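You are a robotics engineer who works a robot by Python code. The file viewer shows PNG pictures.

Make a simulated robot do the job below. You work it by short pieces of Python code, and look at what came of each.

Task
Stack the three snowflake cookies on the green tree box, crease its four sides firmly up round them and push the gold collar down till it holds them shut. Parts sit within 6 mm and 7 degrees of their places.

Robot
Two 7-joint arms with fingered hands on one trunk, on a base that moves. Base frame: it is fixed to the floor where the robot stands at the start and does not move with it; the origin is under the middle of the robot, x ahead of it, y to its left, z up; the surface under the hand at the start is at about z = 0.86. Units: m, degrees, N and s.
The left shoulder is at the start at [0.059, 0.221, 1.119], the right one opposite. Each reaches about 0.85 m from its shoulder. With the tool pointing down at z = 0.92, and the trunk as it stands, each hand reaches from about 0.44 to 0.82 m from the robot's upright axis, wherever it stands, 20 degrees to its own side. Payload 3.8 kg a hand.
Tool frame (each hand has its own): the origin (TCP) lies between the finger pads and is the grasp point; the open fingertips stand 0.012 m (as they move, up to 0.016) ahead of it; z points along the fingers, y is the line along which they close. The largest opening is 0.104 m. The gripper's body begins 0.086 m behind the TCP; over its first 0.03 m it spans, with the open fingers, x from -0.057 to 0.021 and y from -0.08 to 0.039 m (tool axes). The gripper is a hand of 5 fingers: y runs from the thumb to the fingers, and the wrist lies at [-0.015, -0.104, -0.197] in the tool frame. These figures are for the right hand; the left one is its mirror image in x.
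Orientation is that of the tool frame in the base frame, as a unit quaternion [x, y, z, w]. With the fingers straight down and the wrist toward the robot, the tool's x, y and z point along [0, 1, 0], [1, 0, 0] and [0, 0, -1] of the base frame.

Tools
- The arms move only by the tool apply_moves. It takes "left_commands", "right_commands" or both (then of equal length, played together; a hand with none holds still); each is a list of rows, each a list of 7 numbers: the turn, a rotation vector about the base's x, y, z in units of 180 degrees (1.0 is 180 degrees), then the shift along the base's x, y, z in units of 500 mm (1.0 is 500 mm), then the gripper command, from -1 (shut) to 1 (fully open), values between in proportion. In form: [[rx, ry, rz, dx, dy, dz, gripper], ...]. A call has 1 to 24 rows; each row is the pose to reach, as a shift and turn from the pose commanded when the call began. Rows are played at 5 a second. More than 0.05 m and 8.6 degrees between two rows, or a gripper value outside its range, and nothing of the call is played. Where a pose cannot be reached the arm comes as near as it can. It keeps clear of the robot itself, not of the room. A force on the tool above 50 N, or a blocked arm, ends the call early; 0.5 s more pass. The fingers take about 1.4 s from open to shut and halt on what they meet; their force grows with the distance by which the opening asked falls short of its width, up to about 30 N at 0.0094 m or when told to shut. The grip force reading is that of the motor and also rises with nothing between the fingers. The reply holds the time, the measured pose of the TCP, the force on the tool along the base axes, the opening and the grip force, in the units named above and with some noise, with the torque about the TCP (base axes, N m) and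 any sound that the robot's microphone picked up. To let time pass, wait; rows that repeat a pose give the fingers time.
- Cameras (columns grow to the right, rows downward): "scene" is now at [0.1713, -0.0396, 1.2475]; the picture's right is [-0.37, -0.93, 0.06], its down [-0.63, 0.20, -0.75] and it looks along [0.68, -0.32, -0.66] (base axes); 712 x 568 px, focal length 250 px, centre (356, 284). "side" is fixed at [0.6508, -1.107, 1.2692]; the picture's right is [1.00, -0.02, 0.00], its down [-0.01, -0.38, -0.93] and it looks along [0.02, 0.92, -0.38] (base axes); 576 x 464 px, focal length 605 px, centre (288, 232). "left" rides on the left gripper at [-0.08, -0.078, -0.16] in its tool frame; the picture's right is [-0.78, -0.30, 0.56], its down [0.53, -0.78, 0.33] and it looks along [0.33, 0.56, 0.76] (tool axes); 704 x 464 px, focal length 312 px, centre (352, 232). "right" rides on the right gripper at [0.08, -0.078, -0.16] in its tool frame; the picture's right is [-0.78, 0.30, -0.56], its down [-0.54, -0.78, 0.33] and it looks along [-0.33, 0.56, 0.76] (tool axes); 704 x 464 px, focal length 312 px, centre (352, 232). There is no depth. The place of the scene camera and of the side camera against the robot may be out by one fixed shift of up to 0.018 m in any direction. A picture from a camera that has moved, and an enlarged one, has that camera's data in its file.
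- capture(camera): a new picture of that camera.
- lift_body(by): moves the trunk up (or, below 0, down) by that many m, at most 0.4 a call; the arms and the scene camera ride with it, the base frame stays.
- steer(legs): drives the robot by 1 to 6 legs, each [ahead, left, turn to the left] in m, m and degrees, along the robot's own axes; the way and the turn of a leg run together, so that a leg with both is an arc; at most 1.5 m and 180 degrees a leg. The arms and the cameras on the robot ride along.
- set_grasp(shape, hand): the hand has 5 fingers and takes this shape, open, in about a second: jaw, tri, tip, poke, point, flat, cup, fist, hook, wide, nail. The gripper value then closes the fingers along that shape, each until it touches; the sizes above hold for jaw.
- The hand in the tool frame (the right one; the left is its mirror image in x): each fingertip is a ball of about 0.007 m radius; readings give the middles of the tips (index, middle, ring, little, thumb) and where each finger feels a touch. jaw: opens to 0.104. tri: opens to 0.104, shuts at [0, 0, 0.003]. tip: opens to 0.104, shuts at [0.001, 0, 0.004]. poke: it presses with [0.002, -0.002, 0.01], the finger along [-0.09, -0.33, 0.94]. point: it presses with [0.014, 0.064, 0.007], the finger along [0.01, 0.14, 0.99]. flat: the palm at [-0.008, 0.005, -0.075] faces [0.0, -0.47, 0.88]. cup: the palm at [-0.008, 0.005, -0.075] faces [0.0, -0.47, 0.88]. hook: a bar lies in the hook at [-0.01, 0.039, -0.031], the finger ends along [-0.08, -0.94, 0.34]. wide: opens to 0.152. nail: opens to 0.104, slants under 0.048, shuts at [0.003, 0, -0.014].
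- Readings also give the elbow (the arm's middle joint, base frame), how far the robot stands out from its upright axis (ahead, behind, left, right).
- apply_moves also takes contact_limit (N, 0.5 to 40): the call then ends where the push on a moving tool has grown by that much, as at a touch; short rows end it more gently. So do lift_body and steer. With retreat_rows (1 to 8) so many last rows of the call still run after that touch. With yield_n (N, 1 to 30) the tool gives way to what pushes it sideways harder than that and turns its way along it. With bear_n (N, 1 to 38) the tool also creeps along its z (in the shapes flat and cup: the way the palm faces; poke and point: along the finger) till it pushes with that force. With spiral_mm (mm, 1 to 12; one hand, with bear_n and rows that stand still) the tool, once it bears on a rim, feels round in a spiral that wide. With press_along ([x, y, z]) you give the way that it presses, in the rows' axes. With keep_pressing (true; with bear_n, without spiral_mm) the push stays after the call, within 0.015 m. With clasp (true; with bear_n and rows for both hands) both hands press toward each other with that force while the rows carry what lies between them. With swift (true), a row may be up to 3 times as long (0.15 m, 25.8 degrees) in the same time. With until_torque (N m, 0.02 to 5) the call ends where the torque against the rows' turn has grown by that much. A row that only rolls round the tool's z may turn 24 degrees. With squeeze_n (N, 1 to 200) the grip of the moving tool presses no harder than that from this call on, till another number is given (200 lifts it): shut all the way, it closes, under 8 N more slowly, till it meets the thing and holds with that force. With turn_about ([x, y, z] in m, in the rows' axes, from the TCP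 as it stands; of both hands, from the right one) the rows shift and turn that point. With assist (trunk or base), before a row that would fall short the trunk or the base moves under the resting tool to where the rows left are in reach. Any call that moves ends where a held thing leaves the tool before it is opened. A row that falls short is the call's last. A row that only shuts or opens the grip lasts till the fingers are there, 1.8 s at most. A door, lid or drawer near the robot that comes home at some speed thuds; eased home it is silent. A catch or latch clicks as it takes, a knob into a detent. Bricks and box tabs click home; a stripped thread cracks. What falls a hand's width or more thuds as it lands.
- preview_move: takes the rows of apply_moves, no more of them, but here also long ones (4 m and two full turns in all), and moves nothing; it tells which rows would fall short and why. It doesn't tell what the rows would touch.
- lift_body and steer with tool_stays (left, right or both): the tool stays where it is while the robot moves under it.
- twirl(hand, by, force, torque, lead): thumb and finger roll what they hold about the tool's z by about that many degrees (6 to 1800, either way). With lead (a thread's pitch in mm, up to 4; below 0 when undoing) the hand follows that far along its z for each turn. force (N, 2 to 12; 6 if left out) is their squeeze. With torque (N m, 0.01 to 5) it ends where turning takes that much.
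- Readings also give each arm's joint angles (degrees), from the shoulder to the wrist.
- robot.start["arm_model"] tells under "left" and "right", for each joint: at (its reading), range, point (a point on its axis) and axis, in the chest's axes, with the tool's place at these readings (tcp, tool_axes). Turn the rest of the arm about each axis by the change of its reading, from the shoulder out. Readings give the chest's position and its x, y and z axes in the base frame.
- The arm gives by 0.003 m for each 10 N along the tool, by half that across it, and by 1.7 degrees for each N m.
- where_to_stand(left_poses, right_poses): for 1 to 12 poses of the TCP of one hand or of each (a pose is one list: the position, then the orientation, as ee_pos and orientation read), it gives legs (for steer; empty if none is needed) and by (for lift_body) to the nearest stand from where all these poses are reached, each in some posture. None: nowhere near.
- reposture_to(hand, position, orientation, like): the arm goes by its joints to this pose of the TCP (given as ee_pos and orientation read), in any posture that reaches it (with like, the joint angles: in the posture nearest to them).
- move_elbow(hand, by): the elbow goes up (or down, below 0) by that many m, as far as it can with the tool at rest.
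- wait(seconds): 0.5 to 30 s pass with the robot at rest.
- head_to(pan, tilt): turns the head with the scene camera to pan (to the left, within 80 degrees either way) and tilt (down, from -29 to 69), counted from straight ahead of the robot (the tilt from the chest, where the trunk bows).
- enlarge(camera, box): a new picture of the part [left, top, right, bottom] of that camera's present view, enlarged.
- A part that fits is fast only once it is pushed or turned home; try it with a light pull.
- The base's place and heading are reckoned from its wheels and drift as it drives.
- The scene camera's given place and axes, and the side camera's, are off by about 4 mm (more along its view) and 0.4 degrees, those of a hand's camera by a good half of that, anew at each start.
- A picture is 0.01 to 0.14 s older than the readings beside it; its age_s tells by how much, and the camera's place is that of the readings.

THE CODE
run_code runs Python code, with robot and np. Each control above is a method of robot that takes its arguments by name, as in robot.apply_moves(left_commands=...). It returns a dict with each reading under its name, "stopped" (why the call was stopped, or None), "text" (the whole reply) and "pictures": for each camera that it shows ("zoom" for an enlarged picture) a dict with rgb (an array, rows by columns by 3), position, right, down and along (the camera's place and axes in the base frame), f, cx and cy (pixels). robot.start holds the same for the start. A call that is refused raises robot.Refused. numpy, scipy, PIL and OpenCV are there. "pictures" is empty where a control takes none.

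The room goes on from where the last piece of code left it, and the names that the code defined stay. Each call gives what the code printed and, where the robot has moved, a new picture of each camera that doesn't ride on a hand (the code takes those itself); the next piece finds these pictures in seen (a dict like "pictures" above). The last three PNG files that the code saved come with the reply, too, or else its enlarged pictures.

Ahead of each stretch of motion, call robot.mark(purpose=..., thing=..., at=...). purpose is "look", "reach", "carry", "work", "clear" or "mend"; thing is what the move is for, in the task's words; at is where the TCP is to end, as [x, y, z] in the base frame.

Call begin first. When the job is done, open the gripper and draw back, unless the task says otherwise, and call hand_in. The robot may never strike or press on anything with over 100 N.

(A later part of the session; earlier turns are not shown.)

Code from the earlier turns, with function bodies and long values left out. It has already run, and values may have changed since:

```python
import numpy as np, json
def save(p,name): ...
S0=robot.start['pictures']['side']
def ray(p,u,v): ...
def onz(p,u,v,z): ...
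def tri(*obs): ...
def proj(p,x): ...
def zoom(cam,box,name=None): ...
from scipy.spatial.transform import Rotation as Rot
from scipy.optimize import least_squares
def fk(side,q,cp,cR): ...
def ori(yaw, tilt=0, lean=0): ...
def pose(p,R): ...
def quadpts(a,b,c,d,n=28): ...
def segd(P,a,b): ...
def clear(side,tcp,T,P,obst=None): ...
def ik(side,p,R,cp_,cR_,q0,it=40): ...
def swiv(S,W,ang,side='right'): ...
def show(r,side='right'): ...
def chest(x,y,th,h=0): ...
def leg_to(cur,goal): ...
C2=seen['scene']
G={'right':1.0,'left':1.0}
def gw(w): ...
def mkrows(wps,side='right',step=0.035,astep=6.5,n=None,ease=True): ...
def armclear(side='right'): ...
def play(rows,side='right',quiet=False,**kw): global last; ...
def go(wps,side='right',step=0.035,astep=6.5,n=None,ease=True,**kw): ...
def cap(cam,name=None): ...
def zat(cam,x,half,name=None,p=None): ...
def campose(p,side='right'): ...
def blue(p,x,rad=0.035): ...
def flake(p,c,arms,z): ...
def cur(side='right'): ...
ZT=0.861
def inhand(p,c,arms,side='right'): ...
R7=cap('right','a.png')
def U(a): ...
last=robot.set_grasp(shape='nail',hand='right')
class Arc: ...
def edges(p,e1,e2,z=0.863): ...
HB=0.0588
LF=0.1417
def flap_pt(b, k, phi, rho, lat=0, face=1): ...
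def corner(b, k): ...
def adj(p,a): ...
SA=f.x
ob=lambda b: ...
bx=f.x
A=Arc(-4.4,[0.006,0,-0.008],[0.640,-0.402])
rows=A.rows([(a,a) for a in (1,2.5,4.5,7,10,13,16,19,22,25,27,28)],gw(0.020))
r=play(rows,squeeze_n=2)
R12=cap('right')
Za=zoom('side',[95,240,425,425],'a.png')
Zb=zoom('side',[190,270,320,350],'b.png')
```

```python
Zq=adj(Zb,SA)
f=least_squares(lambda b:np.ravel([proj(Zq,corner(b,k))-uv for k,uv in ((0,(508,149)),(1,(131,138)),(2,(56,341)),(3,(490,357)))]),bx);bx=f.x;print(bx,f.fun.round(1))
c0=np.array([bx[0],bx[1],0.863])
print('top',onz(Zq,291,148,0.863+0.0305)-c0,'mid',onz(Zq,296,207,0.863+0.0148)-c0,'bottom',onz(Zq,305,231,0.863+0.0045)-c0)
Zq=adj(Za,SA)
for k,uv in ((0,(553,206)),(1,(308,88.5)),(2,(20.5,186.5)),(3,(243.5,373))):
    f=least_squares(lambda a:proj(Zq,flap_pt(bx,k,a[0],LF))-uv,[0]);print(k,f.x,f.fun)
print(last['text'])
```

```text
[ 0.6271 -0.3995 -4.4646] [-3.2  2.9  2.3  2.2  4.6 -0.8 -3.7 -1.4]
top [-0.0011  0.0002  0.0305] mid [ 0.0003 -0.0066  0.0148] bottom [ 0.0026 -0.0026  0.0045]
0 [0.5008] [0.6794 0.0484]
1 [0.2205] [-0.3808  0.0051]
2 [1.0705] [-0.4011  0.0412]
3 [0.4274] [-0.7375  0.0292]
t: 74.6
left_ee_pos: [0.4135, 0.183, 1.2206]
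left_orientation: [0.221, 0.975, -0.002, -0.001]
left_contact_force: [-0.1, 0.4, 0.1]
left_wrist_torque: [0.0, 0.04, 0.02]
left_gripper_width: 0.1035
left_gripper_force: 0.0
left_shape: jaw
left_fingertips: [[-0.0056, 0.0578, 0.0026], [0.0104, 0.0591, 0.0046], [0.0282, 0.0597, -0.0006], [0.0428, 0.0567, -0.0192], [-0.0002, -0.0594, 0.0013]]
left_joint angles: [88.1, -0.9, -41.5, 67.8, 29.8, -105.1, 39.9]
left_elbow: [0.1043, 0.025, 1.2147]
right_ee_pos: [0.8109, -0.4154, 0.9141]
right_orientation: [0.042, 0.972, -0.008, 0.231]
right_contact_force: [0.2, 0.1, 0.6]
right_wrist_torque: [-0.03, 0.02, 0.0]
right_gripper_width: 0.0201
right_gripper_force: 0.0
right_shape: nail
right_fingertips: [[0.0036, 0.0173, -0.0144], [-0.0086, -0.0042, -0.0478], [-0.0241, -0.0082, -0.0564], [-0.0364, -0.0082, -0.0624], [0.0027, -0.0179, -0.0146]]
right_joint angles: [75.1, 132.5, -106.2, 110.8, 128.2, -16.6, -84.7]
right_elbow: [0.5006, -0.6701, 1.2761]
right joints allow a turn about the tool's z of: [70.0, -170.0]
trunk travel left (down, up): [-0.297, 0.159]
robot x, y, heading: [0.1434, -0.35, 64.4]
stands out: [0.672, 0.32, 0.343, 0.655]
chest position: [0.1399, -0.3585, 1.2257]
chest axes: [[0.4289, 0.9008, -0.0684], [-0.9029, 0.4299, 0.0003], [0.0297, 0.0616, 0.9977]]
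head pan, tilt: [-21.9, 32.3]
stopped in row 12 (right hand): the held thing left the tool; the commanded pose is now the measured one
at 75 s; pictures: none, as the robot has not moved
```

```python
Sq=adj(S0,SA)
print('support',onz(Sq,210,252,0.864),onz(Sq,248,198,0.864),'foot',onz(Sq,216,279,0.862),onz(Sq,89,271,0.862))
print('from wrist cam: foot corner',onz(R7,197,175,0.862),'support back',onz(R7,209,92,0.864))
print('corner',tri((C2,565,366),(Sq,176,92)))
def W_(p,R,side='right'): return np.array(p)+R@np.array([-0.015 if side=='right' else 0.015,-0.104,-0.197])
Rl=ori(-5,0,-12);tipl=np.array([0.008,0.106,-0.018])
pl=np.array([0.585,-0.396,0.87])-Rl@tipl;print(pl,W_(pl,Rl,'left'))
cb=np.array([bx[0],bx[1],0.854])
RT={'F':(cb+U(-4.5)*0.18,ori(85.5)),'R':(cb+U(-94.5)*0.18,ori(-4.5)),'L':(cb+U(85.5)*0.18,ori(35)),'apex':(cb+[0,0,0.12],ori(85)),'col':([0.84,-0.262,0.87],ori(11.5)),'N':(cb+U(175.5)*0.18,ori(85.5))}
print(robot.where_to_stand(left_poses=[pose(pl,Rl)],right_poses=[pose(*RT[k]) for k in ('F','R','L','apex','col')])['text'])
for st in [(0.09,-0.35,40),(0.07,-0.37,35),(0.10,-0.33,35),(0.05,-0.40,30)]:
    c_=chest(*st);print(st,'leg',np.hypot(st[0]-0.355,st[1]+0.57).round(3))
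    q,e,F=ik('left',pl,Rl,*c_,last['left_joint angles'],120);print('  left',round(e,3),q.round(0),F[2][3].round(2),{a:round(float(b),3) for a,b in clear('left',*F).items() if b<0.1})
    for k,(p,R) in RT.items():
        q,e,F=ik('right',p,R,*c_,[65,100,-70,100,110,-40,-40],120)
        print('  ',k,round(e,3),q.round(0),F[2][3].round(2),round(np.linalg.norm(F[2][5]-F[2][1]),3),{a:round(float(b),3) for a,b in clear('right',*F).items() if b<0.08})
```

```text
support [ 0.5454 -0.2118  0.864 ] [0.5928 0.0472 0.864 ] foot [ 0.5638 -0.3025  0.862 ] [ 0.3715 -0.274   0.862 ]
from wrist cam: foot corner [ 0.5655 -0.3092  0.862 ] support back [ 0.5661 -0.2278  0.864 ]
corner (array([ 0.5262, -0.311 ,  1.1318]), [0.0003, 0.0003])
[ 0.4847 -0.3953  0.8304] [ 0.3439 -0.3679  1.0014]
legs: [[-0.075, 0.075, 0.0], [0.0, 0.0, -15.0]]
by: -0.1
(0.09, -0.35, 40) leg 0.344
  left 0.0 [ 36.  -8. -88.  90.  -6. -65.  53.] [ 0.13 -0.12  0.98] {'fore': 0.067, 'hand': 0.032, 'cam': 0.069}
   F 0.0 [ 60.  65. -71.  50. 125. -60. -79.] [ 0.51 -0.61  1.15] 0.587 {}
   R 0.0 [-39. 145. -42. 129. 162.  41.  12.] [ 0.5  -0.53  1.38] 0.32 {}
   L 0.0 [ 55.  63. -74. 108.  34. -57.  64.] [ 0.51 -0.61  1.13] 0.414 {'fore': 0.023, 'hand': 0.022, 'cam': 0.002}
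   apex 0.0 [ 63. 103. -73. 115. 117. -46. -45.] [ 0.42 -0.74  1.25] 0.384 {}
   col 0.0 [ 68.  51. -77.  66.  47. -53.  57.] [ 0.53 -0.54  1.14] 0.552 {}
   N 0.0 [ 46. 105. -90. 141.  54. -16.   5.] [ 0.42 -0.74  1.26] 0.267 {'hand': 0.071}
(0.07, -0.37, 35) leg 0.348
  left 0.0 [ 39.  -4. -85.  90.  -3. -64.  55.] [ 0.13 -0.12  0.99] {'fore': 0.067, 'hand': 0.032, 'cam': 0.069}
   F 0.0 [ 69.  43. -67.  23. 116. -68. -85.] [ 0.5  -0.56  1.14] 0.619 {}
   R 0.0 [ 117.  117. -140.  125.   27.  -56.   72.] [ 0.29 -0.81  1.16] 0.341 {}
   L 0.0 [ 58.  50. -73.  97.  36. -57.  56.] [ 0.48 -0.6   1.11] 0.457 {'fore': 0.022, 'hand': 0.022, 'cam': 0.002}
   apex 0.0 [ 65.  88. -69. 107. 110. -52. -40.] [ 0.42 -0.75  1.22] 0.418 {}
   col 0.0 [ 72.  34. -76.  46.  50. -50.  47.] [ 0.5  -0.51  1.14] 0.595 {}
   N 0.0 [ 50.  93. -85. 134.  65. -25.  -4.] [ 0.4  -0.77  1.22] 0.297 {'hand': 0.071}
(0.1, -0.33, 35) leg 0.35
  left 0.0 [ 37.  -7. -89.  91.  -8. -69.  59.] [ 0.16 -0.1   0.99] {'fore': 0.066, 'hand': 0.032, 'cam': 0.069}
   F 0.0 [ 61.  60. -68.  48. 120. -62. -79.] [ 0.51 -0.6   1.14] 0.591 {}
   R 0.0 [-39. 145. -39. 128. 162.  40.   9.] [ 0.5  -0.55  1.38] 0.325 {}
   L 0.0 [ 56.  59. -75. 108.  34. -57.  61.] [ 0.5  -0.61  1.13] 0.414 {'fore': 0.023, 'hand': 0.022, 'cam': 0.002}
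   apex 0.0 [ 63.  98. -71. 114. 115. -49. -45.] [ 0.41 -0.74  1.24] 0.388 {}
   col 0.0 [ 68.  47. -76.  66.  46. -53.  54.] [ 0.53 -0.54  1.14] 0.553 {}
   N 0.0 [ 46. 102. -89. 140.  62. -18.  -6.] [ 0.4  -0.75  1.25] 0.27 {'hand': 0.071}
(0.05, -0.4, 30) leg 0.349
  left 0.0 [ 41.   2. -81.  92.  -1. -63.  55.] [ 0.13 -0.12  1.  ] {'fore': 0.067, 'hand': 0.032, 'cam': 0.069}
   F 0.106 [ 45.  59. -49.  82.  95. -59. -56.] [ 0.43 -0.68  1.11] 0.493 {}
   R 0.0 [ 52.  92. -80. 119.  31. -53.  90.] [ 0.35 -0.82  1.22] 0.368 {}
   L 0.0 [ 61.  36. -72.  82.  38. -57.  48.] [ 0.45 -0.6   1.1 ] 0.506 {'fore': 0.019, 'hand': 0.022, 'cam': 0.002}
   apex 0.0 [ 69.  71. -69.  97. 103. -57. -38.] [ 0.42 -0.75  1.19] 0.458 {}
   col 0.089 [  82.    5. -131.   20.   83.  -49. -170.] [ 0.44 -0.45  1.16] 0.617 {'fore': 0.024}
   N 0.0 [ 55.  79. -83. 127.  69. -33.  -7.] [ 0.38 -0.79  1.18] 0.333 {'hand': 0.071}
at 75 s; pictures: scene, side
```

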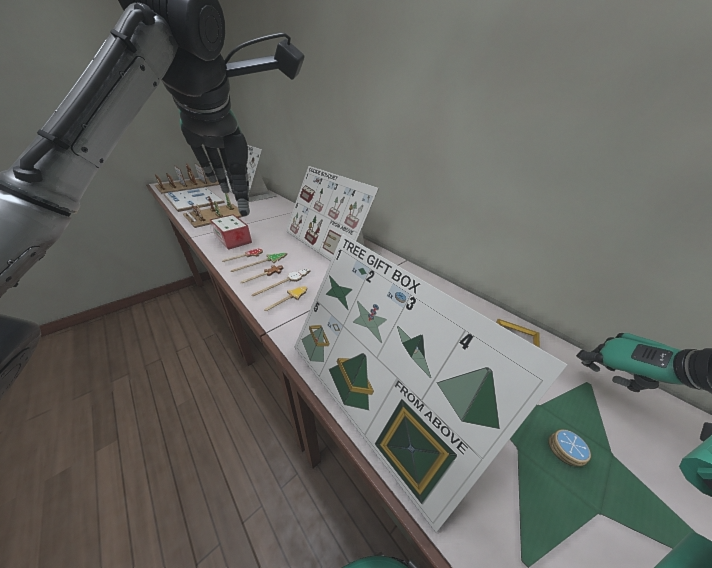

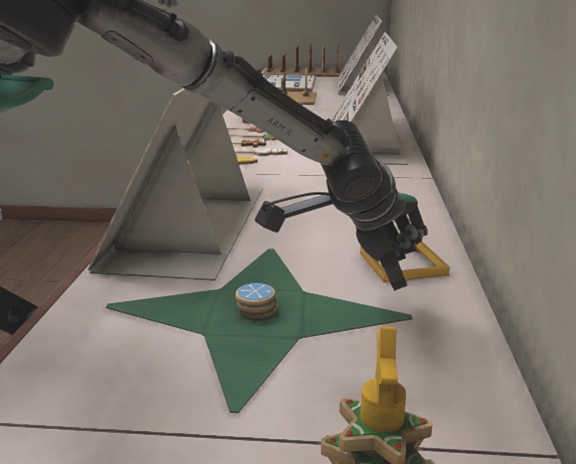

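```python
card=np.vstack([quadpts([0.372,-0.283,ZT],[0.440,0.125,ZT],[0.587,0.095,1.136],[0.524,-0.311,1.136],40),
  quadpts([0.385,-0.2,ZT],[0.566,-0.228,ZT],[0.505,-0.22,1.08],[0.50,-0.22,1.08],16),
  quadpts([0.372,-0.283,ZT+.003],[0.44,0.125,ZT+.003],[0.63,0.10,ZT+.003],[0.565,-0.309,ZT+.003],16)])
leg=leg_to(last['robot x, y, heading'],[0.095,-0.345,39]);print(leg)
robot.mark(purpose='mend',thing='green tree box',at=[0.811,-0.415,0.914])
r=robot.steer(legs=[leg],tool_stays='right');print(r['text']);last=r
print(armclear('left'),armclear('right'))
R13=cap('right','a.png');L13=cap('left','b.png')
```

```text
[-0.026288158937601155, 0.04142041545648563, -25.400000000000006]
t: 79.1
left_ee_pos: [0.57, 0.0181, 1.2204]
left_orientation: [0.432, 0.902, -0.002, -0.001]
left_contact_force: [-0.2, 0.2, 0.0]
left_wrist_torque: [0.0, 0.02, 0.0]
left_gripper_width: 0.1035
left_gripper_force: 0.0
left_shape: jaw
left_fingertips: [[-0.0056, 0.0578, 0.0026], [0.0104, 0.0591, 0.0046], [0.0282, 0.0597, -0.0006], [0.0428, 0.0567, -0.0192], [-0.0002, -0.0594, 0.0013]]
left_joint angles: [88.1, -0.9, -41.5, 67.7, 29.8, -105.1, 39.9]
left_elbow: [0.2238, 0.0098, 1.2158]
right_ee_pos: [0.8102, -0.4196, 0.9145]
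right_orientation: [0.043, 0.972, -0.008, 0.231]
right_contact_force: [-0.5, -0.4, 0.9]
right_wrist_torque: [0.01, 0.0, 0.04]
right_gripper_width: 0.0201
right_gripper_force: 0.1
right_shape: nail
right_fingertips: [[0.0036, 0.0173, -0.0144], [-0.0086, -0.0042, -0.0478], [-0.0253, -0.0071, -0.0559], [-0.0364, -0.0082, -0.0624], [0.0027, -0.0179, -0.0146]]
right_joint angles: [66.4, 86.9, -81.7, 88.8, 109.2, -28.3, -67.4]
right_elbow: [0.4782, -0.6983, 1.2044]
trunk travel left (down, up): [-0.297, 0.159]
robot x, y, heading: [0.0953, -0.343, 39.1]
stands out: [0.672, 0.367, 0.355, 0.582]
chest position: [0.0896, -0.3509, 1.2266]
chest axes: [[0.7766, 0.6263, -0.068], [-0.6278, 0.7784, 0.0001], [0.053, 0.0426, 0.9977]]
head pan, tilt: [-21.9, 32.3]
{'up': 0.277, 'fore': 0.226, 'hand': 0.126, 'cam': 0.212, 'elbow': 0.267} {'up': 0.263, 'fore': 0.237, 'hand': 0.24, 'cam': 0.218, 'elbow': 0.321}
at 79 s; pictures: scene, side, a.png, b.png
```

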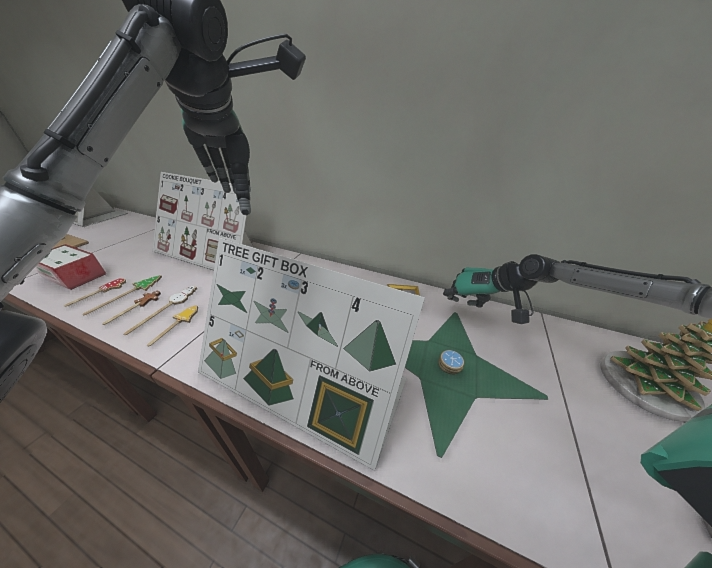

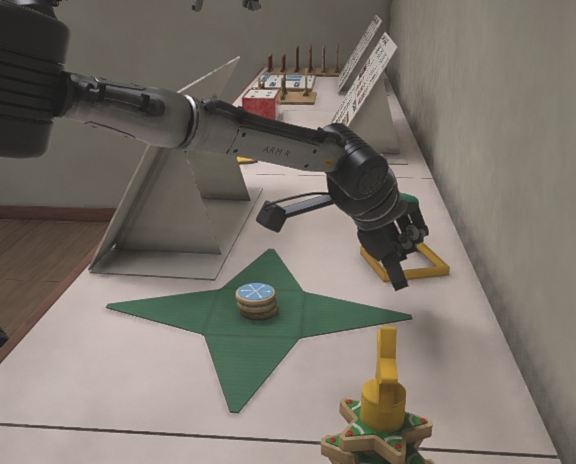

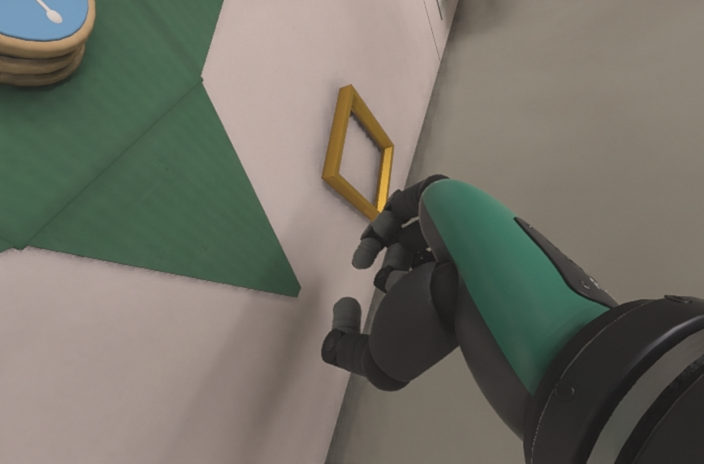

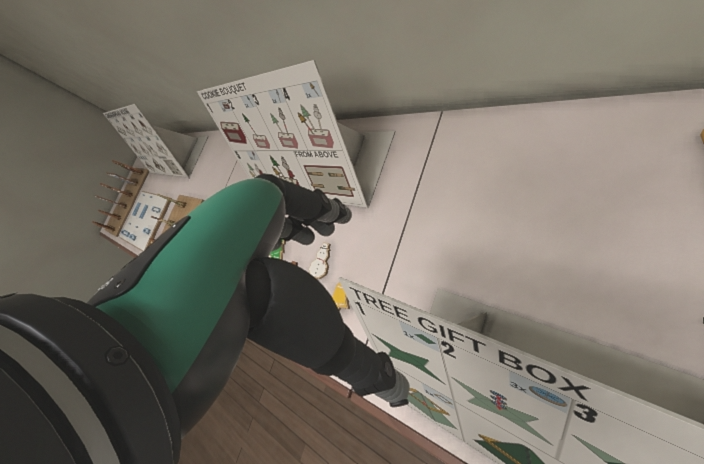

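```python
a_,b_=onz(R13,202,79,0.863),onz(R13,21,248,0.863);tp=onz(R13,298.5,292,0.8642);m=(a_+b_)/2;an=np.degrees(np.arctan2(*(tp-m)[1::-1]));print(a_,b_,np.linalg.norm(a_-b_),tp,an,tp-U(an)*0.2005,m-U(an)*HB)
robot.mark(purpose='reach',thing='green tree box',at=[0.485,-0.40,0.83])
last=robot.set_grasp(shape='flat',hand='left');print(last['left_fingertips'],last['left_gripper_width'])
Rl=ori(-4,0,-12)
def prev(rows,side='right'):
    return robot.preview_move(**{side+'_commands':[[float(v) for v in r_] for r_ in rows]})['text']
wl=[([0.56,-0.2,1.2],ori(15,0,-3),None),([0.53,-0.38,1.17],ori(0,0,-6),None),([0.50,-0.42,1.05],ori(-2,0,-9),None),([0.48,-0.41,0.88],Rl,None)]
rows=mkrows(wl,'left',step=0.04);print(len(rows));print(prev(rows,'left'))
```

```text
[ 0.6946 -0.3477  0.863 ] [ 0.6858 -0.464   0.863 ] 0.11663078062150069 [ 0.8254 -0.4168  0.8642] -4.637777410038349 [ 0.6255 -0.4006  0.8642] [ 0.6316 -0.4011  0.863 ]
[[-0.0114, 0.0935, -0.0213], [0.0106, 0.1041, -0.0173], [0.032, 0.0947, -0.0213], [0.0532, 0.0719, -0.0315], [-0.0464, 0.0519, -0.0451]] 0.0
22
every row is in reach
left fingertips at the last pose, as now bent (base frame): [[0.566, -0.427, 0.92], [0.579, -0.406, 0.918], [0.571, -0.384, 0.92], [0.548, -0.362, 0.925], [0.518, -0.46, 0.935]]
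at 80 s; pictures: scene, side
```

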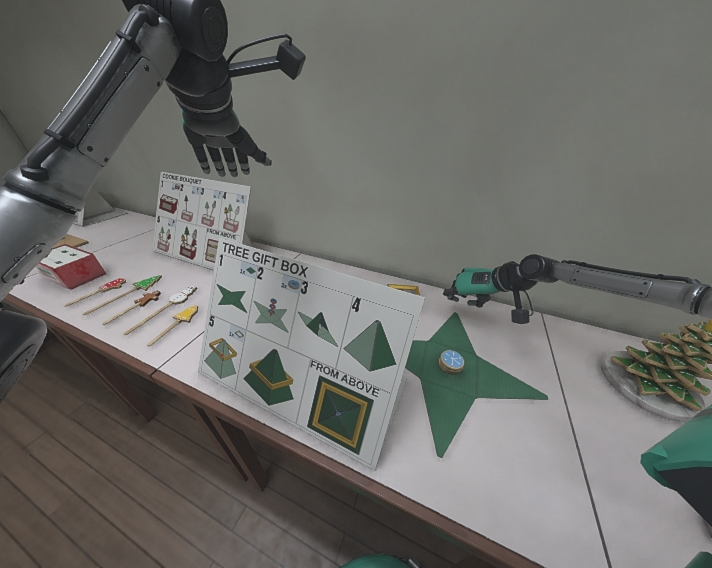

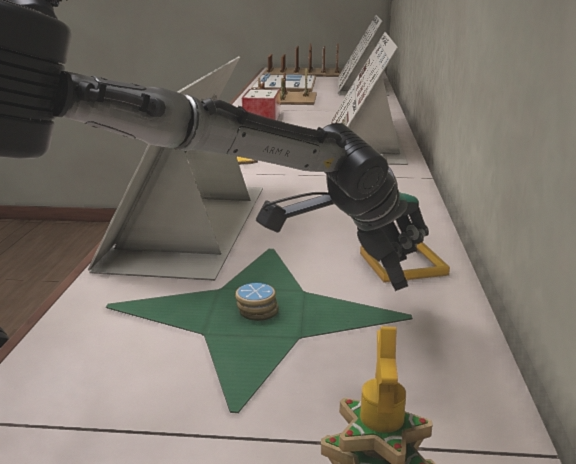

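```python
def simpath(rows,side):
    p0,R0_=cur(side);q=np.array(last[side+'_joint angles'],float);c_=(np.array(last['chest position']),np.array(last['chest axes']).T);out=[]
    for r_ in rows:
        R=Rot.from_rotvec(np.array(r_[:3])*np.pi).as_matrix()@R0_;p=p0+np.array(r_[3:6])*.5
        q,e,F=ik(side,p,R,*c_,q,30);cl=clear(side,*F);out.append((p.round(3),F[2][3].round(2),round(e,3),min(cl,key=cl.get),round(min(cl.values()),3)))
    return out
for o in simpath(rows,'left')[1::2]: print(o)
rows=mkrows(wl[:3],'left',step=0.04)
if min(o[4] for o in simpath(rows,'left'))>0.04:
    play(rows,'left');L14=cap('left','a.png')
```

```text
(array([ 0.569, -0.023,  1.218]), array([0.23, 0.  , 1.21]), np.float64(0.0), 'hand', np.float64(0.121))
(array([ 0.568, -0.077,  1.214]), array([ 0.24, -0.01,  1.2 ]), np.float64(0.0), 'hand', np.float64(0.115))
(array([ 0.564, -0.142,  1.207]), array([ 0.24, -0.03,  1.19]), np.float64(0.0), 'hand', np.float64(0.108))
(array([ 0.559, -0.215,  1.198]), array([ 0.25, -0.06,  1.18]), np.float64(0.0), 'hand', np.float64(0.098))
(array([ 0.548, -0.303,  1.189]), array([ 0.27, -0.09,  1.18]), np.float64(0.001), 'hand', np.float64(0.088))
(array([ 0.532, -0.374,  1.173]), array([ 0.27, -0.09,  1.22]), np.float64(0.009), 'hand', np.float64(0.08))
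(array([ 0.514, -0.408,  1.118]), array([ 0.27, -0.09,  1.22]), np.float64(0.004), 'hand', np.float64(0.06))
(array([ 0.498, -0.42 ,  1.04 ]), array([ 0.27, -0.09,  1.19]), np.float64(0.0), 'hand', np.float64(0.058))
(array([ 0.489, -0.419,  0.977]), array([ 0.26, -0.08,  1.16]), np.float64(0.0), 'hand', np.float64(0.055))
(array([ 0.483, -0.416,  0.923]), array([ 0.25, -0.08,  1.14]), np.float64(0.0), 'hand', np.float64(0.053))
(array([ 0.48, -0.41,  0.88]), array([ 0.25, -0.08,  1.12]), np.float64(0.0), 'hand', np.float64(0.049))
stopped None; t 84.0; left_ee_pos [0.4977, -0.4195, 1.0482]; left_orientation [0.715, 0.695, 0.053, 0.056]; left_contact_force [0.0, 0.4, 0.2]; left_wrist_torque [0.04, -0.01, 0.0]; left_gripper_width 0.0; left_gripper_force 0.2; left_joint angles [107.1, -20.2, -94.4, 96.9, 54.7, -72.1, 87.0]; left_elbow [0.265, -0.0941, 1.2829]; 
  extra {"left joints allow a turn about the tool's z of": [100.0, 0.0]} clear {'up': 0.261, 'fore': 0.153, 'hand': 0.059, 'cam': 0.136, 'elbow': 0.251}
at 84 s; pictures: scene, side, a.png
```

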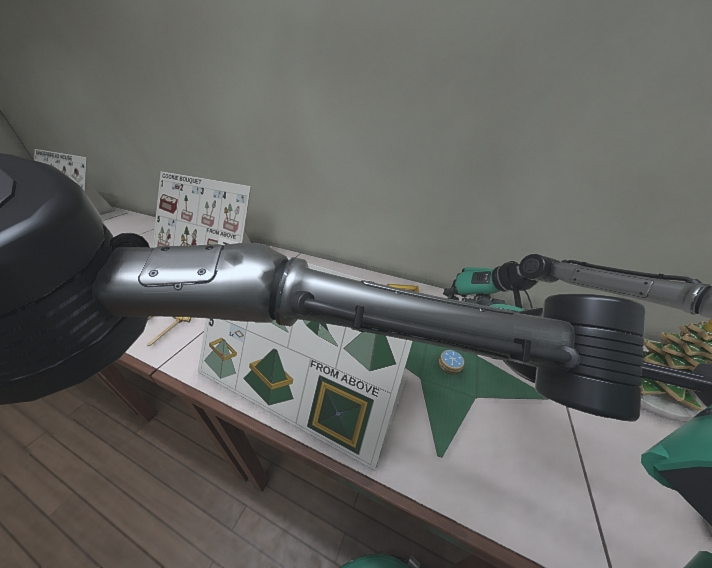

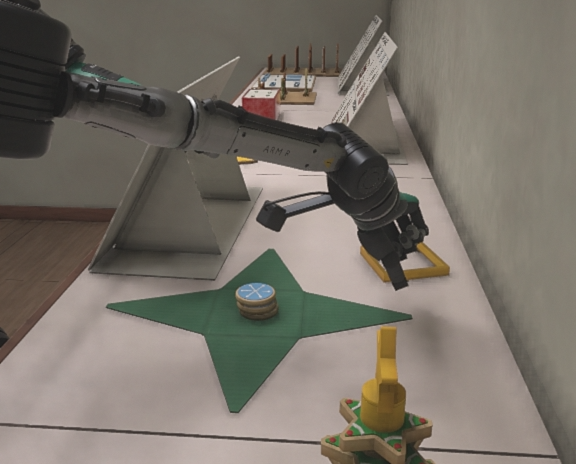

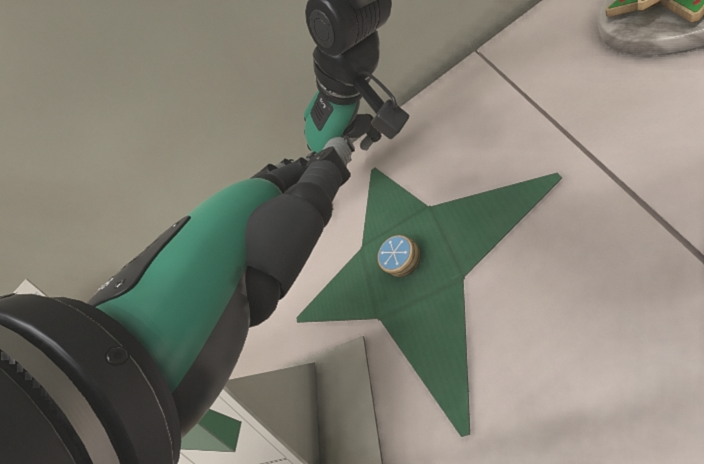

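```python
def fitbox(p,cs,tips={},b=None,phis={}):
    b=bx if b is None else b
    f=least_squares(lambda b:np.ravel([proj(p,corner(b,k))-uv for k,uv in cs.items()]+[proj(p,flap_pt(b,k,phis.get(k,0.5),LF))-uv for k,uv in tips.items()]),b)
    return f.x,f.fun.round(1)
bL,e=fitbox(L14,{0:(362,246),1:(378,319),2:(465,277),3:(430,205)},{0:(374,168),1:(297,319),2:(465,436),3:(560,175)});print(bL,e)
bx=np.array([0.628,-0.401,-4.5])
tipm=np.array([0.0106,0.1041,-0.0173]);Rl=ori(-4.5,0,-12)
ph=np.array([bL[0],bL[1],0.870])-U(-4.5)*0.042-Rl@tipm;print(ph)
rows=mkrows([(ph+[-0.003,-0.012,0.12],ori(-3,0,-10),None),(ph+[0,0,0.022],Rl,None)],'left',step=0.035)
print(prev(rows,'left'))
play(rows,'left');L15=cap('left','a.png');print(last['left_fingertips'])
Za=zoom('side',[95,200,345,400],'b.png')
```

```text
[ 0.63   -0.4032 -4.7755] [-0.9  0.3  0.2 -0.9 -1.5  0.1 -0.5  0.3 -1.3 -1.6 -2.3 -0.2  0.5  1.2
  2.  -1.7]
[ 0.4893 -0.4027  0.8314]
every row is in reach
left fingertips at the last pose, as now bent (base frame): [[0.577, -0.42, 0.894], [0.592, -0.4, 0.894], [0.585, -0.376, 0.898], [0.562, -0.352, 0.906], [0.533, -0.445, 0.911]]
stopped None; t 85.8; left_ee_pos [0.4913, -0.4013, 0.8531]; left_orientation [0.731, 0.674, 0.071, 0.074]; left_contact_force [-1.1, 0.5, -0.1]; left_wrist_torque [0.02, -0.02, -0.02]; left_gripper_width 0.0; left_gripper_force 0.0; left_joint angles [59.1, -11.5, -102.6, 91.8, 9.3, -69.3, 74.7]; left_elbow [0.2145, -0.083, 1.0604]; 
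  extra {"left joints allow a turn about the tool's z of": [60.0, -20.0]} clear {'up': 0.198, 'fore': 0.073, 'hand': 0.04, 'cam': 0.078, 'elbow': 0.188}
[[-0.011, 0.0938, -0.0209], [0.0102, 0.1061, -0.0193], [0.0332, 0.0979, -0.0241], [0.055, 0.0751, -0.037], [-0.0402, 0.0561, -0.0466]]
at 86 s; pictures: scene, side, a.png, b.png
```

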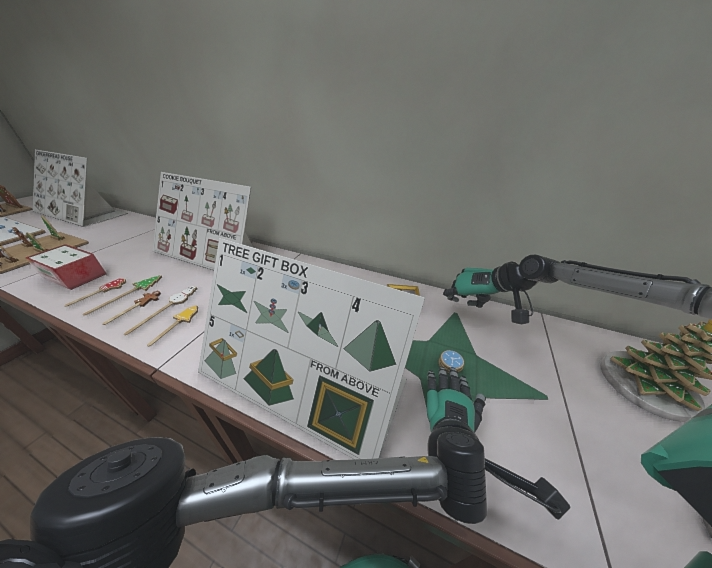

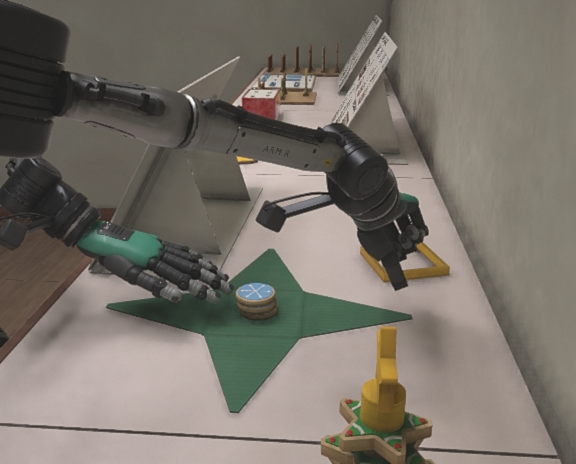

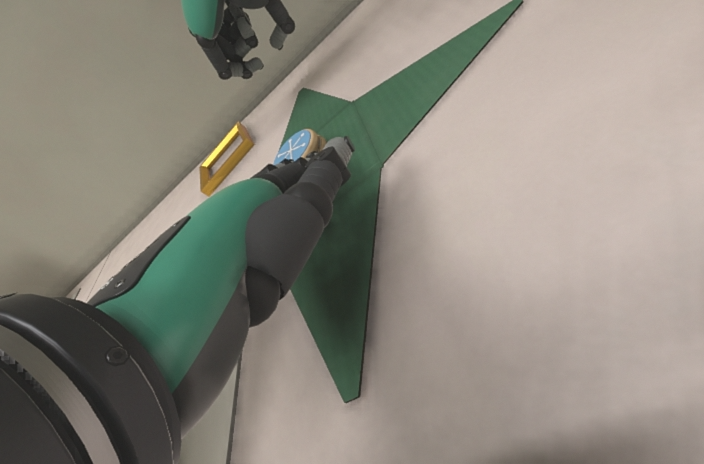

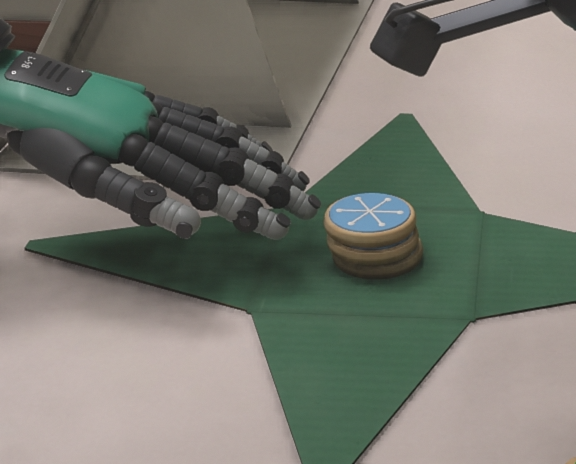

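```python
robot.mark(purpose='work',thing='green tree box',at=[0.485,-0.402,0.831])
dl=np.array([-0.006,-0.001,0])
r=play([[0,0,0,*((dl*min(1,i/2)+[0,0,-0.004*i])/.5),1.0] for i in range(1,9)],'left',contact_limit=3)
r=play([[0,0,0,0,0,0,1.0]]*6,'left',bear_n=8,press_along=[0,0,-1],keep_pressing=True)
t,R=cur('left');print([ (t+R@np.array(f_)).round(4) for f_ in r['left_fingertips']])
Za=zoom('side',[130,240,310,385],'b.png')
```

```text
stopped stopped in row 8 (left hand): the force on the tool changed by as much as was asked; the commanded pose now lies on the row's line, as far along as the tool got; t 88.2; left_ee_pos [0.4866, -0.4022, 0.8267]; left_orientation [0.731, 0.674, 0.074, 0.077]; left_contact_force [0.0, -0.3, 1.5]; left_wrist_torque [0.02, -0.09, -0.04]; left_gripper_width 0.0; left_gripper_force 0.1; left_joint angles [43.7, -8.8, -95.8, 89.7, -2.8, -67.3, 64.4]; left_elbow [0.1686, -0.0978, 1.0016]; 
  extra {'left_touch': [None, [0.011, 0.105, -0.014], None, None, None], "left joints allow a turn about the tool's z of": [60.0, -10.0], 'stopped in row 8 (left hand)': "the force on the tool changed by as much as was asked; the commanded pose now lies on the row's line, as far along as the tool got"} clear {'up': 0.206, 'fore': 0.071, 'hand': 0.043, 'cam': 0.079, 'elbow': 0.196}
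stopped None; t 89.9; left_ee_pos [0.4855, -0.4037, 0.8212]; left_orientation [0.73, 0.674, 0.079, 0.084]; left_contact_force [-0.9, 0.7, 6.3]; left_wrist_torque [0.01, -0.6, 0.05]; left_gripper_width 0.0; left_gripper_force 0.0; left_joint angles [43.1, -8.7, -96.4, 89.1, -4.6, -66.3, 65.4]; left_elbow [0.1621, -0.102, 0.9996]; 
  extra {'left_mean force': [-0.38, 0.09, 4.63], 'left_still pressing with': 8, 'left_touch': [None, [0.0112, 0.1064, -0.0172], [0.0329, 0.097, -0.0185], None, None], 'right_mean force': [-0.04, 0.03, 0.22], "left joints allow a turn about the tool's z of": [60.0, -10.0]} clear {'up': 0.208, 'fore': 0.072, 'hand': 0.044, 'cam': 0.081, 'elbow': 0.198}
[array([ 0.5727, -0.423 ,  0.8719]), array([ 0.5856, -0.4009,  0.8689]), array([ 0.5766, -0.3785,  0.8694]), array([ 0.5536, -0.3541,  0.8756]), array([ 0.5254, -0.4474,  0.8805])]
at 90 s; pictures: scene, side, b.png
```

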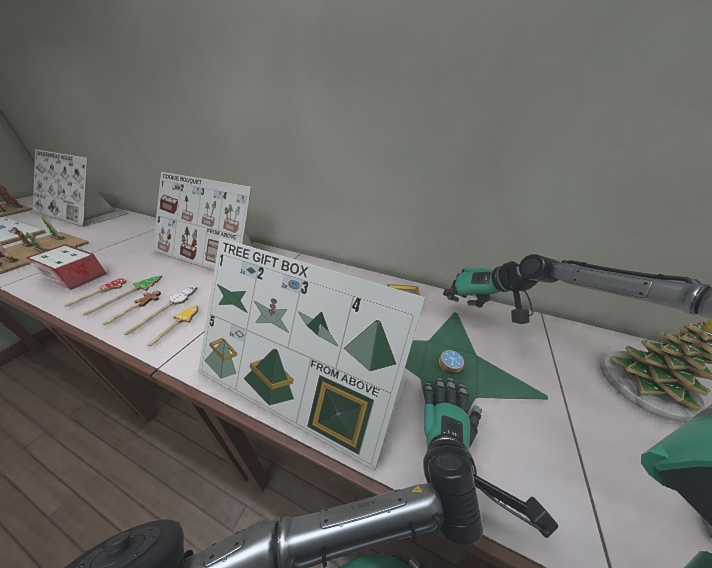

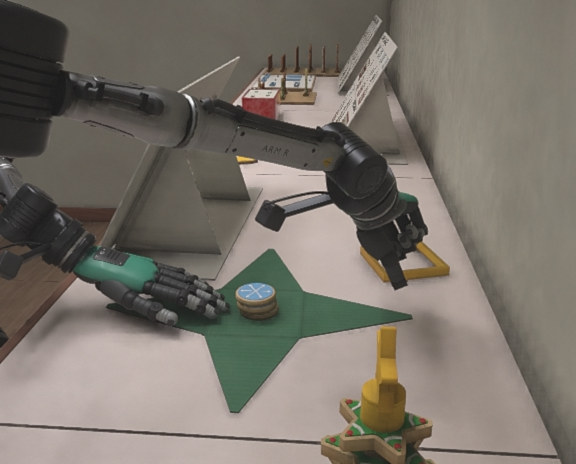

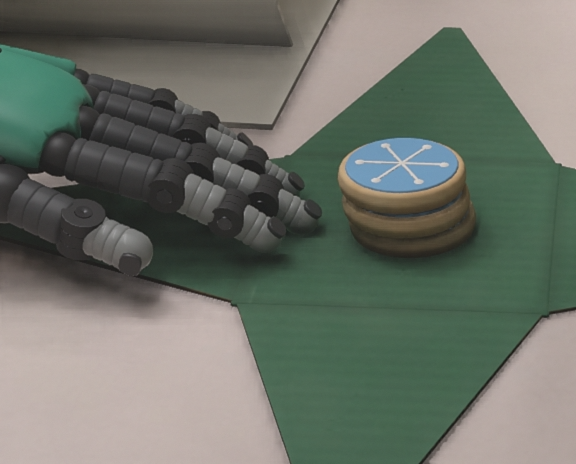

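```python
an=-4.6;tg_=np.array([0.8262,-0.4168,0])-U(an)*0.020
robot.mark(purpose='reach',thing='green tree box side',at=[float(tg_[0]),float(tg_[1]),0.854])
go([([tg_[0]+0.002,tg_[1],0.89],ori(an+90,-8),gw(0.036)),([tg_[0],tg_[1],0.866],ori(an+90),gw(0.036))],step=0.02)
R12=cap('right','a.png');ZA9=zat('right',campose(R12)[0]+[0,0,0.0],70,'b.png',R12)
print(last['right_fingertips'],last['left_contact_force'])
```

```text
stopped None; t 91.4; right_ee_pos [0.808, -0.4141, 0.8646]; right_orientation [0.04, 0.999, 0.003, 0.0]; right_contact_force [-0.2, -0.2, 0.3]; right_wrist_torque [0.02, -0.01, -0.01]; right_gripper_width 0.0357; right_gripper_force 0.0; right_joint angles [65.4, 67.5, -78.3, 53.9, 128.8, -58.5, -78.2]; right_elbow [0.5167, -0.6213, 1.1602]; 
  extra {'left_still pressing with': 8, 'left_touch': [None, [0.0101, 0.1059, -0.0158], [0.0334, 0.0968, -0.0184], None, None], "right joints allow a turn about the tool's z of": [30.0, -20.0]} clear {'up': 0.223, 'fore': 0.242, 'hand': 0.25, 'cam': 0.256, 'elbow': 0.236}
[[0.0024, 0.0251, -0.0138], [-0.009, -0.0037, -0.0476], [-0.0253, -0.0071, -0.0559], [-0.0364, -0.0082, -0.0624], [0.0021, -0.0264, -0.0152]] [0.0, 0.7, 6.3]
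at 91 s; pictures: scene, side, a.png, b.png
```

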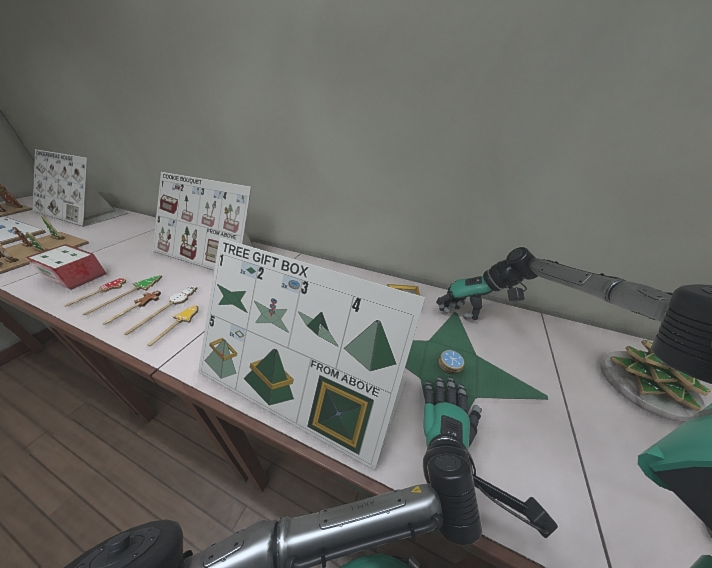

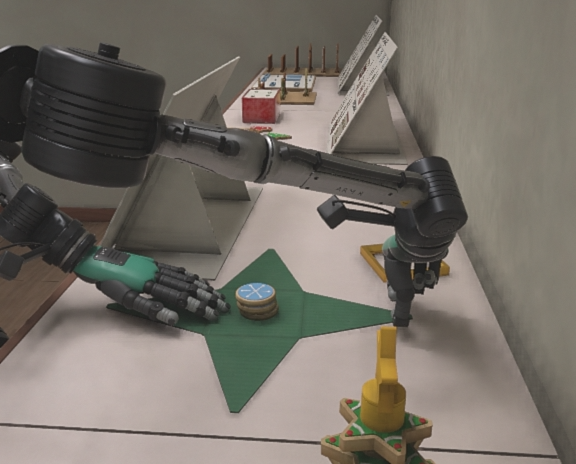

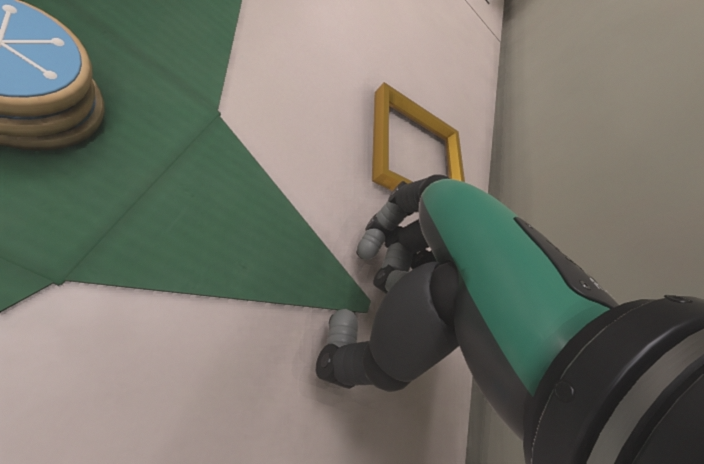

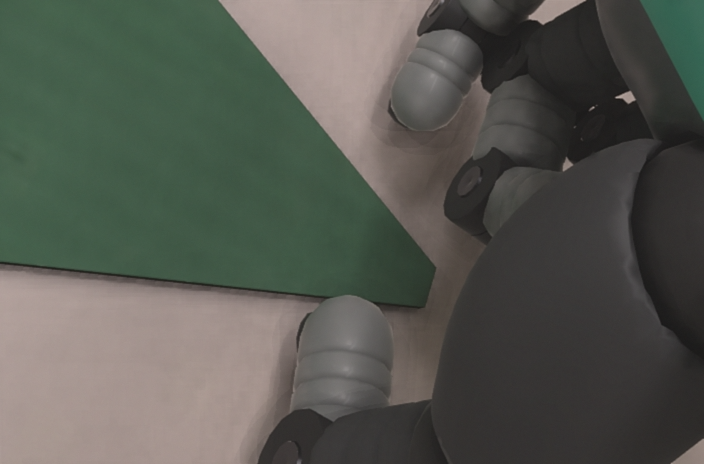

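```python
ap,an,ha=edges(ZA9,[(219,0),(435,268)],[(0,263),(424,306)],0.8638);t,R=campose(ZA9);print(ap,an,ha,R.T@(ap-t))
a_,b_=onz(R12,220,114,0.863),onz(R12,61,283,0.863);m=(a_+b_)/2;print(m,np.linalg.norm((ap-m)[:2]),np.linalg.norm(a_-b_))
def seat(tg,R,side='right',g=None):
    p,Rc=cur(side);d=np.array([tg[0]-p[0],tg[1]-p[1],0]);rv=Rot.from_matrix(R@Rc.T).as_rotvec()/np.pi
    n=int(np.ceil((p[2]-0.8505)/0.0025));g=G[side] if g is None else g
    return play([[*(rv*min(1,i/2)),*((d*min(1,i/2)+[0,0,-0.0025*i])/.5),g] for i in range(1,n+1)],side,contact_limit=2.5)
tg_=ap-U(an)*0.031
r=seat(tg_,ori(an+90))
r=play([[0,0,0,0,0,0,gw(0.016)]]*3,squeeze_n=4,bear_n=1.5)
print(r['right_fingertips'])
R12=cap('right');ZA9=zat('right',campose(R12)[0]+[0,0,0.008],40,'b.png',R12)
```

```text
[ 0.837  -0.4166  0.8638] -4.425161793969138 21.40898679535442 [-0.03   -0.0011  0.0009]
[ 0.6905 -0.4052  0.863 ] 0.146915883421524 0.11633407747518427
stopped stopped in row 6 (right hand): the force on the tool changed by as much as was asked; the commanded pose now lies on the row's line, as far along as the tool got; t 93.2; right_ee_pos [0.8063, -0.4149, 0.8537]; right_orientation [0.04, 0.999, 0.002, 0.0]; right_contact_force [-0.1, -0.3, 0.4]; right_wrist_torque [0.03, 0.01, 0.02]; right_gripper_width 0.036; right_gripper_force 0.0; right_joint angles [63.9, 66.9, -77.8, 53.1, 129.2, -57.7, -79.3]; right_elbow [0.5158, -0.618, 1.1599]; 
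  extra {'left_still pressing with': 8, 'left_touch': [None, [0.011, 0.1055, -0.0163], [0.0327, 0.0966, -0.0183], None, None], 'right_touch': [[0.006, 0.0204, -0.0069], None, None, None, None], "right joints allow a turn about the tool's z of": [30.0, -20.0], 'stopped in row 6 (right hand)': "the force on the tool changed by as much as was asked; the commanded pose now lies on the row's line, as far along as the tool got"} clear {'up': 0.222, 'fore': 0.241, 'hand': 0.247, 'cam': 0.25, 'elbow': 0.235}
stopped None; t 95.0; right_ee_pos [0.8067, -0.4148, 0.8538]; right_orientation [0.04, 0.999, 0.003, 0.0]; right_contact_force [1.5, 1.0, 1.1]; right_wrist_torque [0.03, 0.04, -0.02]; right_gripper_width 0.0238; right_gripper_force 4.1; right_joint angles [63.9, 66.8, -77.7, 52.9, 129.2, -57.8, -79.3]; right_elbow [0.5172, -0.6172, 1.159]; 
  extra {'left_mean force': [-0.2, 0.14, 8.39], 'left_still pressing with': 8, 'left_touch': [None, [0.0111, 0.104, -0.0149], None, None, None], 'right_mean force': [1.39, 0.18, 2.08], 'right_touch': [[0.0055, 0.0141, -0.0068], None, None, None, [0.0081, -0.0159, -0.0081]], "right joints allow a turn about the tool's z of": [30.0, -20.0]} clear {'up': 0.222, 'fore': 0.241, 'hand': 0.247, 'cam': 0.251, 'elbow': 0.234}
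[[0.004, 0.0181, -0.014], [-0.0091, -0.0045, -0.0553], [-0.0251, -0.0046, -0.0624], [-0.0359, -0.0072, -0.0672], [0.0018, -0.0209, -0.0147]]
at 95 s; pictures: scene, side, b.png
```

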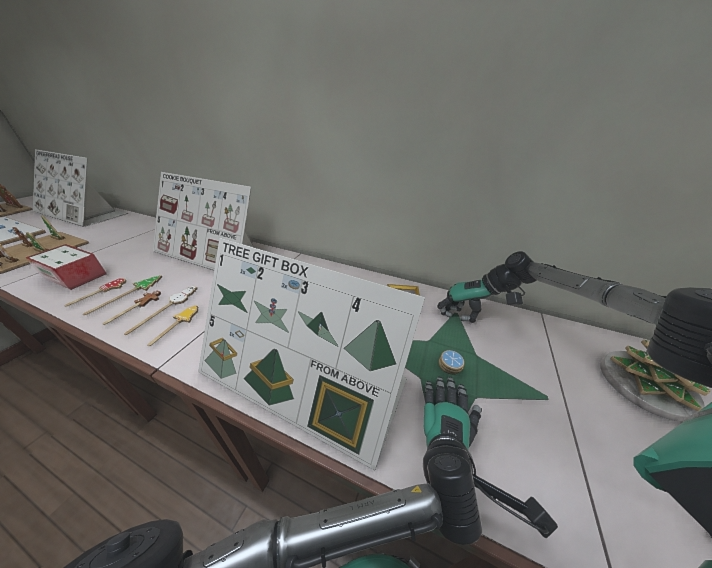

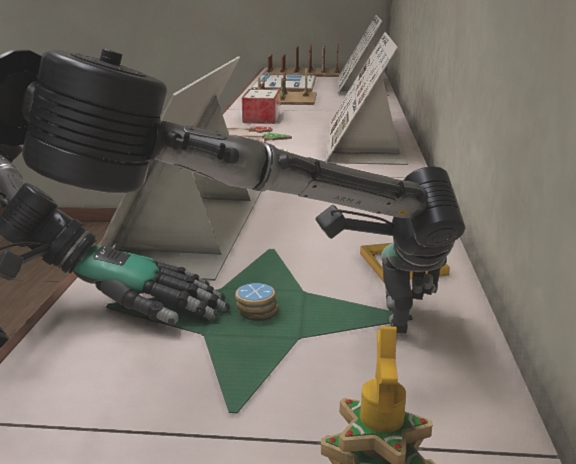

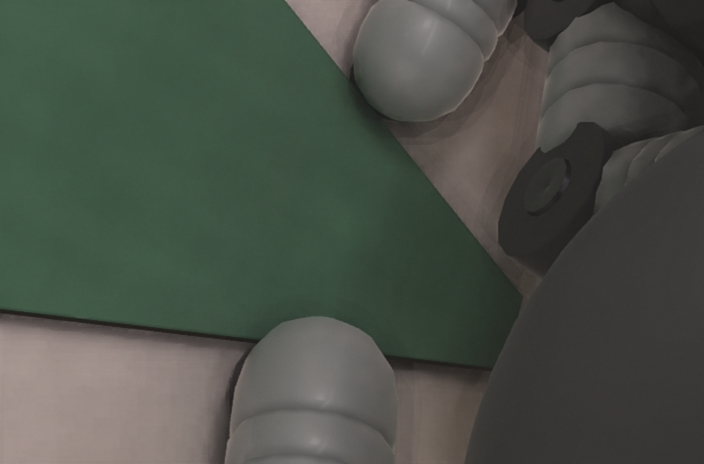

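```python
bx=np.array([0.6275,-0.4005,-4.5])
A=Arc(-4.5,[0.0065,-0.001,-0.0075],bx)
print(A.C0-A.H)
rows=A.rows([(a,a) for a in (1,2.5,4.5,7,10,13.5,17,21,25,28,30,30,30)],gw(0.016))
robot.mark(purpose='work',thing='green tree box side',at=list(map(float,A.pend[0])))
r=play(rows,squeeze_n=4);A.commit()
R12=cap('right');ZA9=zat('right',campose(R12)[0]+[0,0,0.008],70,'b.png',R12)
Z7=zoom('side',[190,200,430,380],'c.png')
```

```text
[ 0.1143 -0.0109 -0.0009]
stopped stopped in row 7 (right hand): the held thing left the tool; the commanded pose is now the measured one; t 96.8; right_ee_pos [0.8074, -0.4146, 0.876]; right_orientation [0.041, 0.994, -0.005, 0.096]; right_contact_force [-0.1, -1.1, 0.0]; right_wrist_torque [0.0, 0.02, -0.03]; right_gripper_width 0.017; right_gripper_force 2.8; right_joint angles [63.1, 76.8, -77.8, 71.3, 122.4, -44.2, -74.8]; right_elbow [0.5005, -0.6617, 1.1805]; 
  extra {'left_still pressing with': 8, 'left_touch': [None, [0.0112, 0.1054, -0.0156], None, None, None], "right joints allow a turn about the tool's z of": [20.0, -60.0], 'stopped in row 7 (right hand)': 'the held thing left the tool; the commanded pose is now the measured one'} clear {'up': 0.247, 'fore': 0.25, 'hand': 0.24, 'cam': 0.237, 'elbow': 0.279}
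at 97 s; pictures: scene, side, b.png, c.png
```

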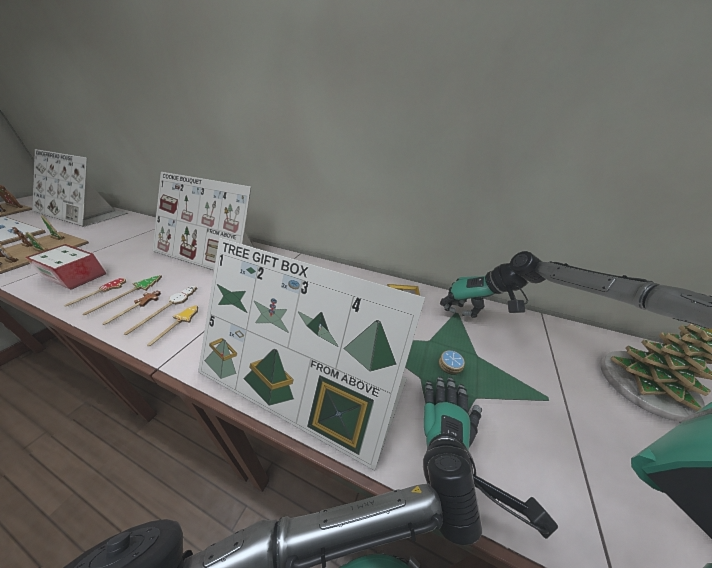

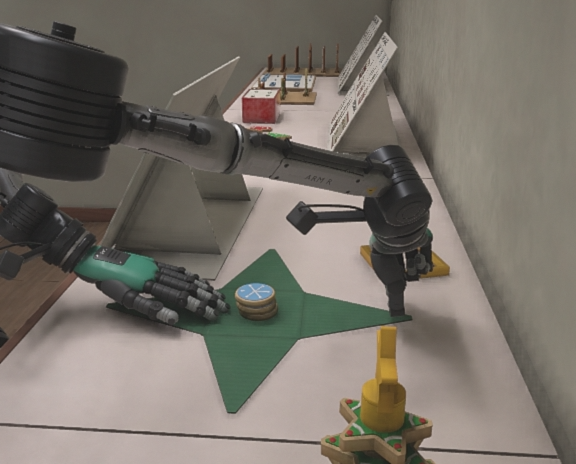

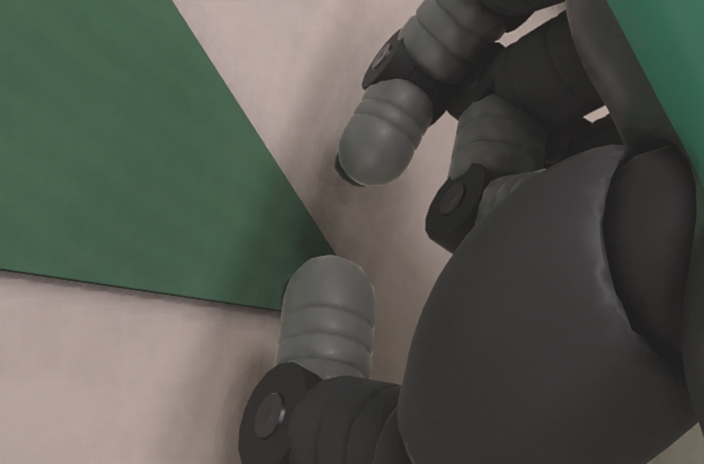

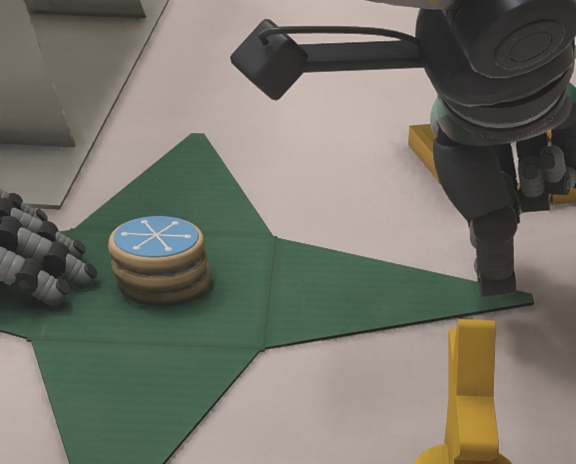

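```python
L16=cap('left','a.png');t,R=cur()
Zb=zat('left',t+[0,0,0.0],28,'b.png',L16)
Zc=zat('scene',t+[0,0,0.005],20,'c.png')
print(last['right_fingertips'])
```

```text
[[0.0035, 0.0129, -0.0139], [-0.0096, -0.0041, -0.0538], [-0.0246, -0.006, -0.0608], [-0.0359, -0.0072, -0.0672], [0.0034, -0.0188, -0.0159]]
at 97 s; pictures: a.png, b.png, c.png
```

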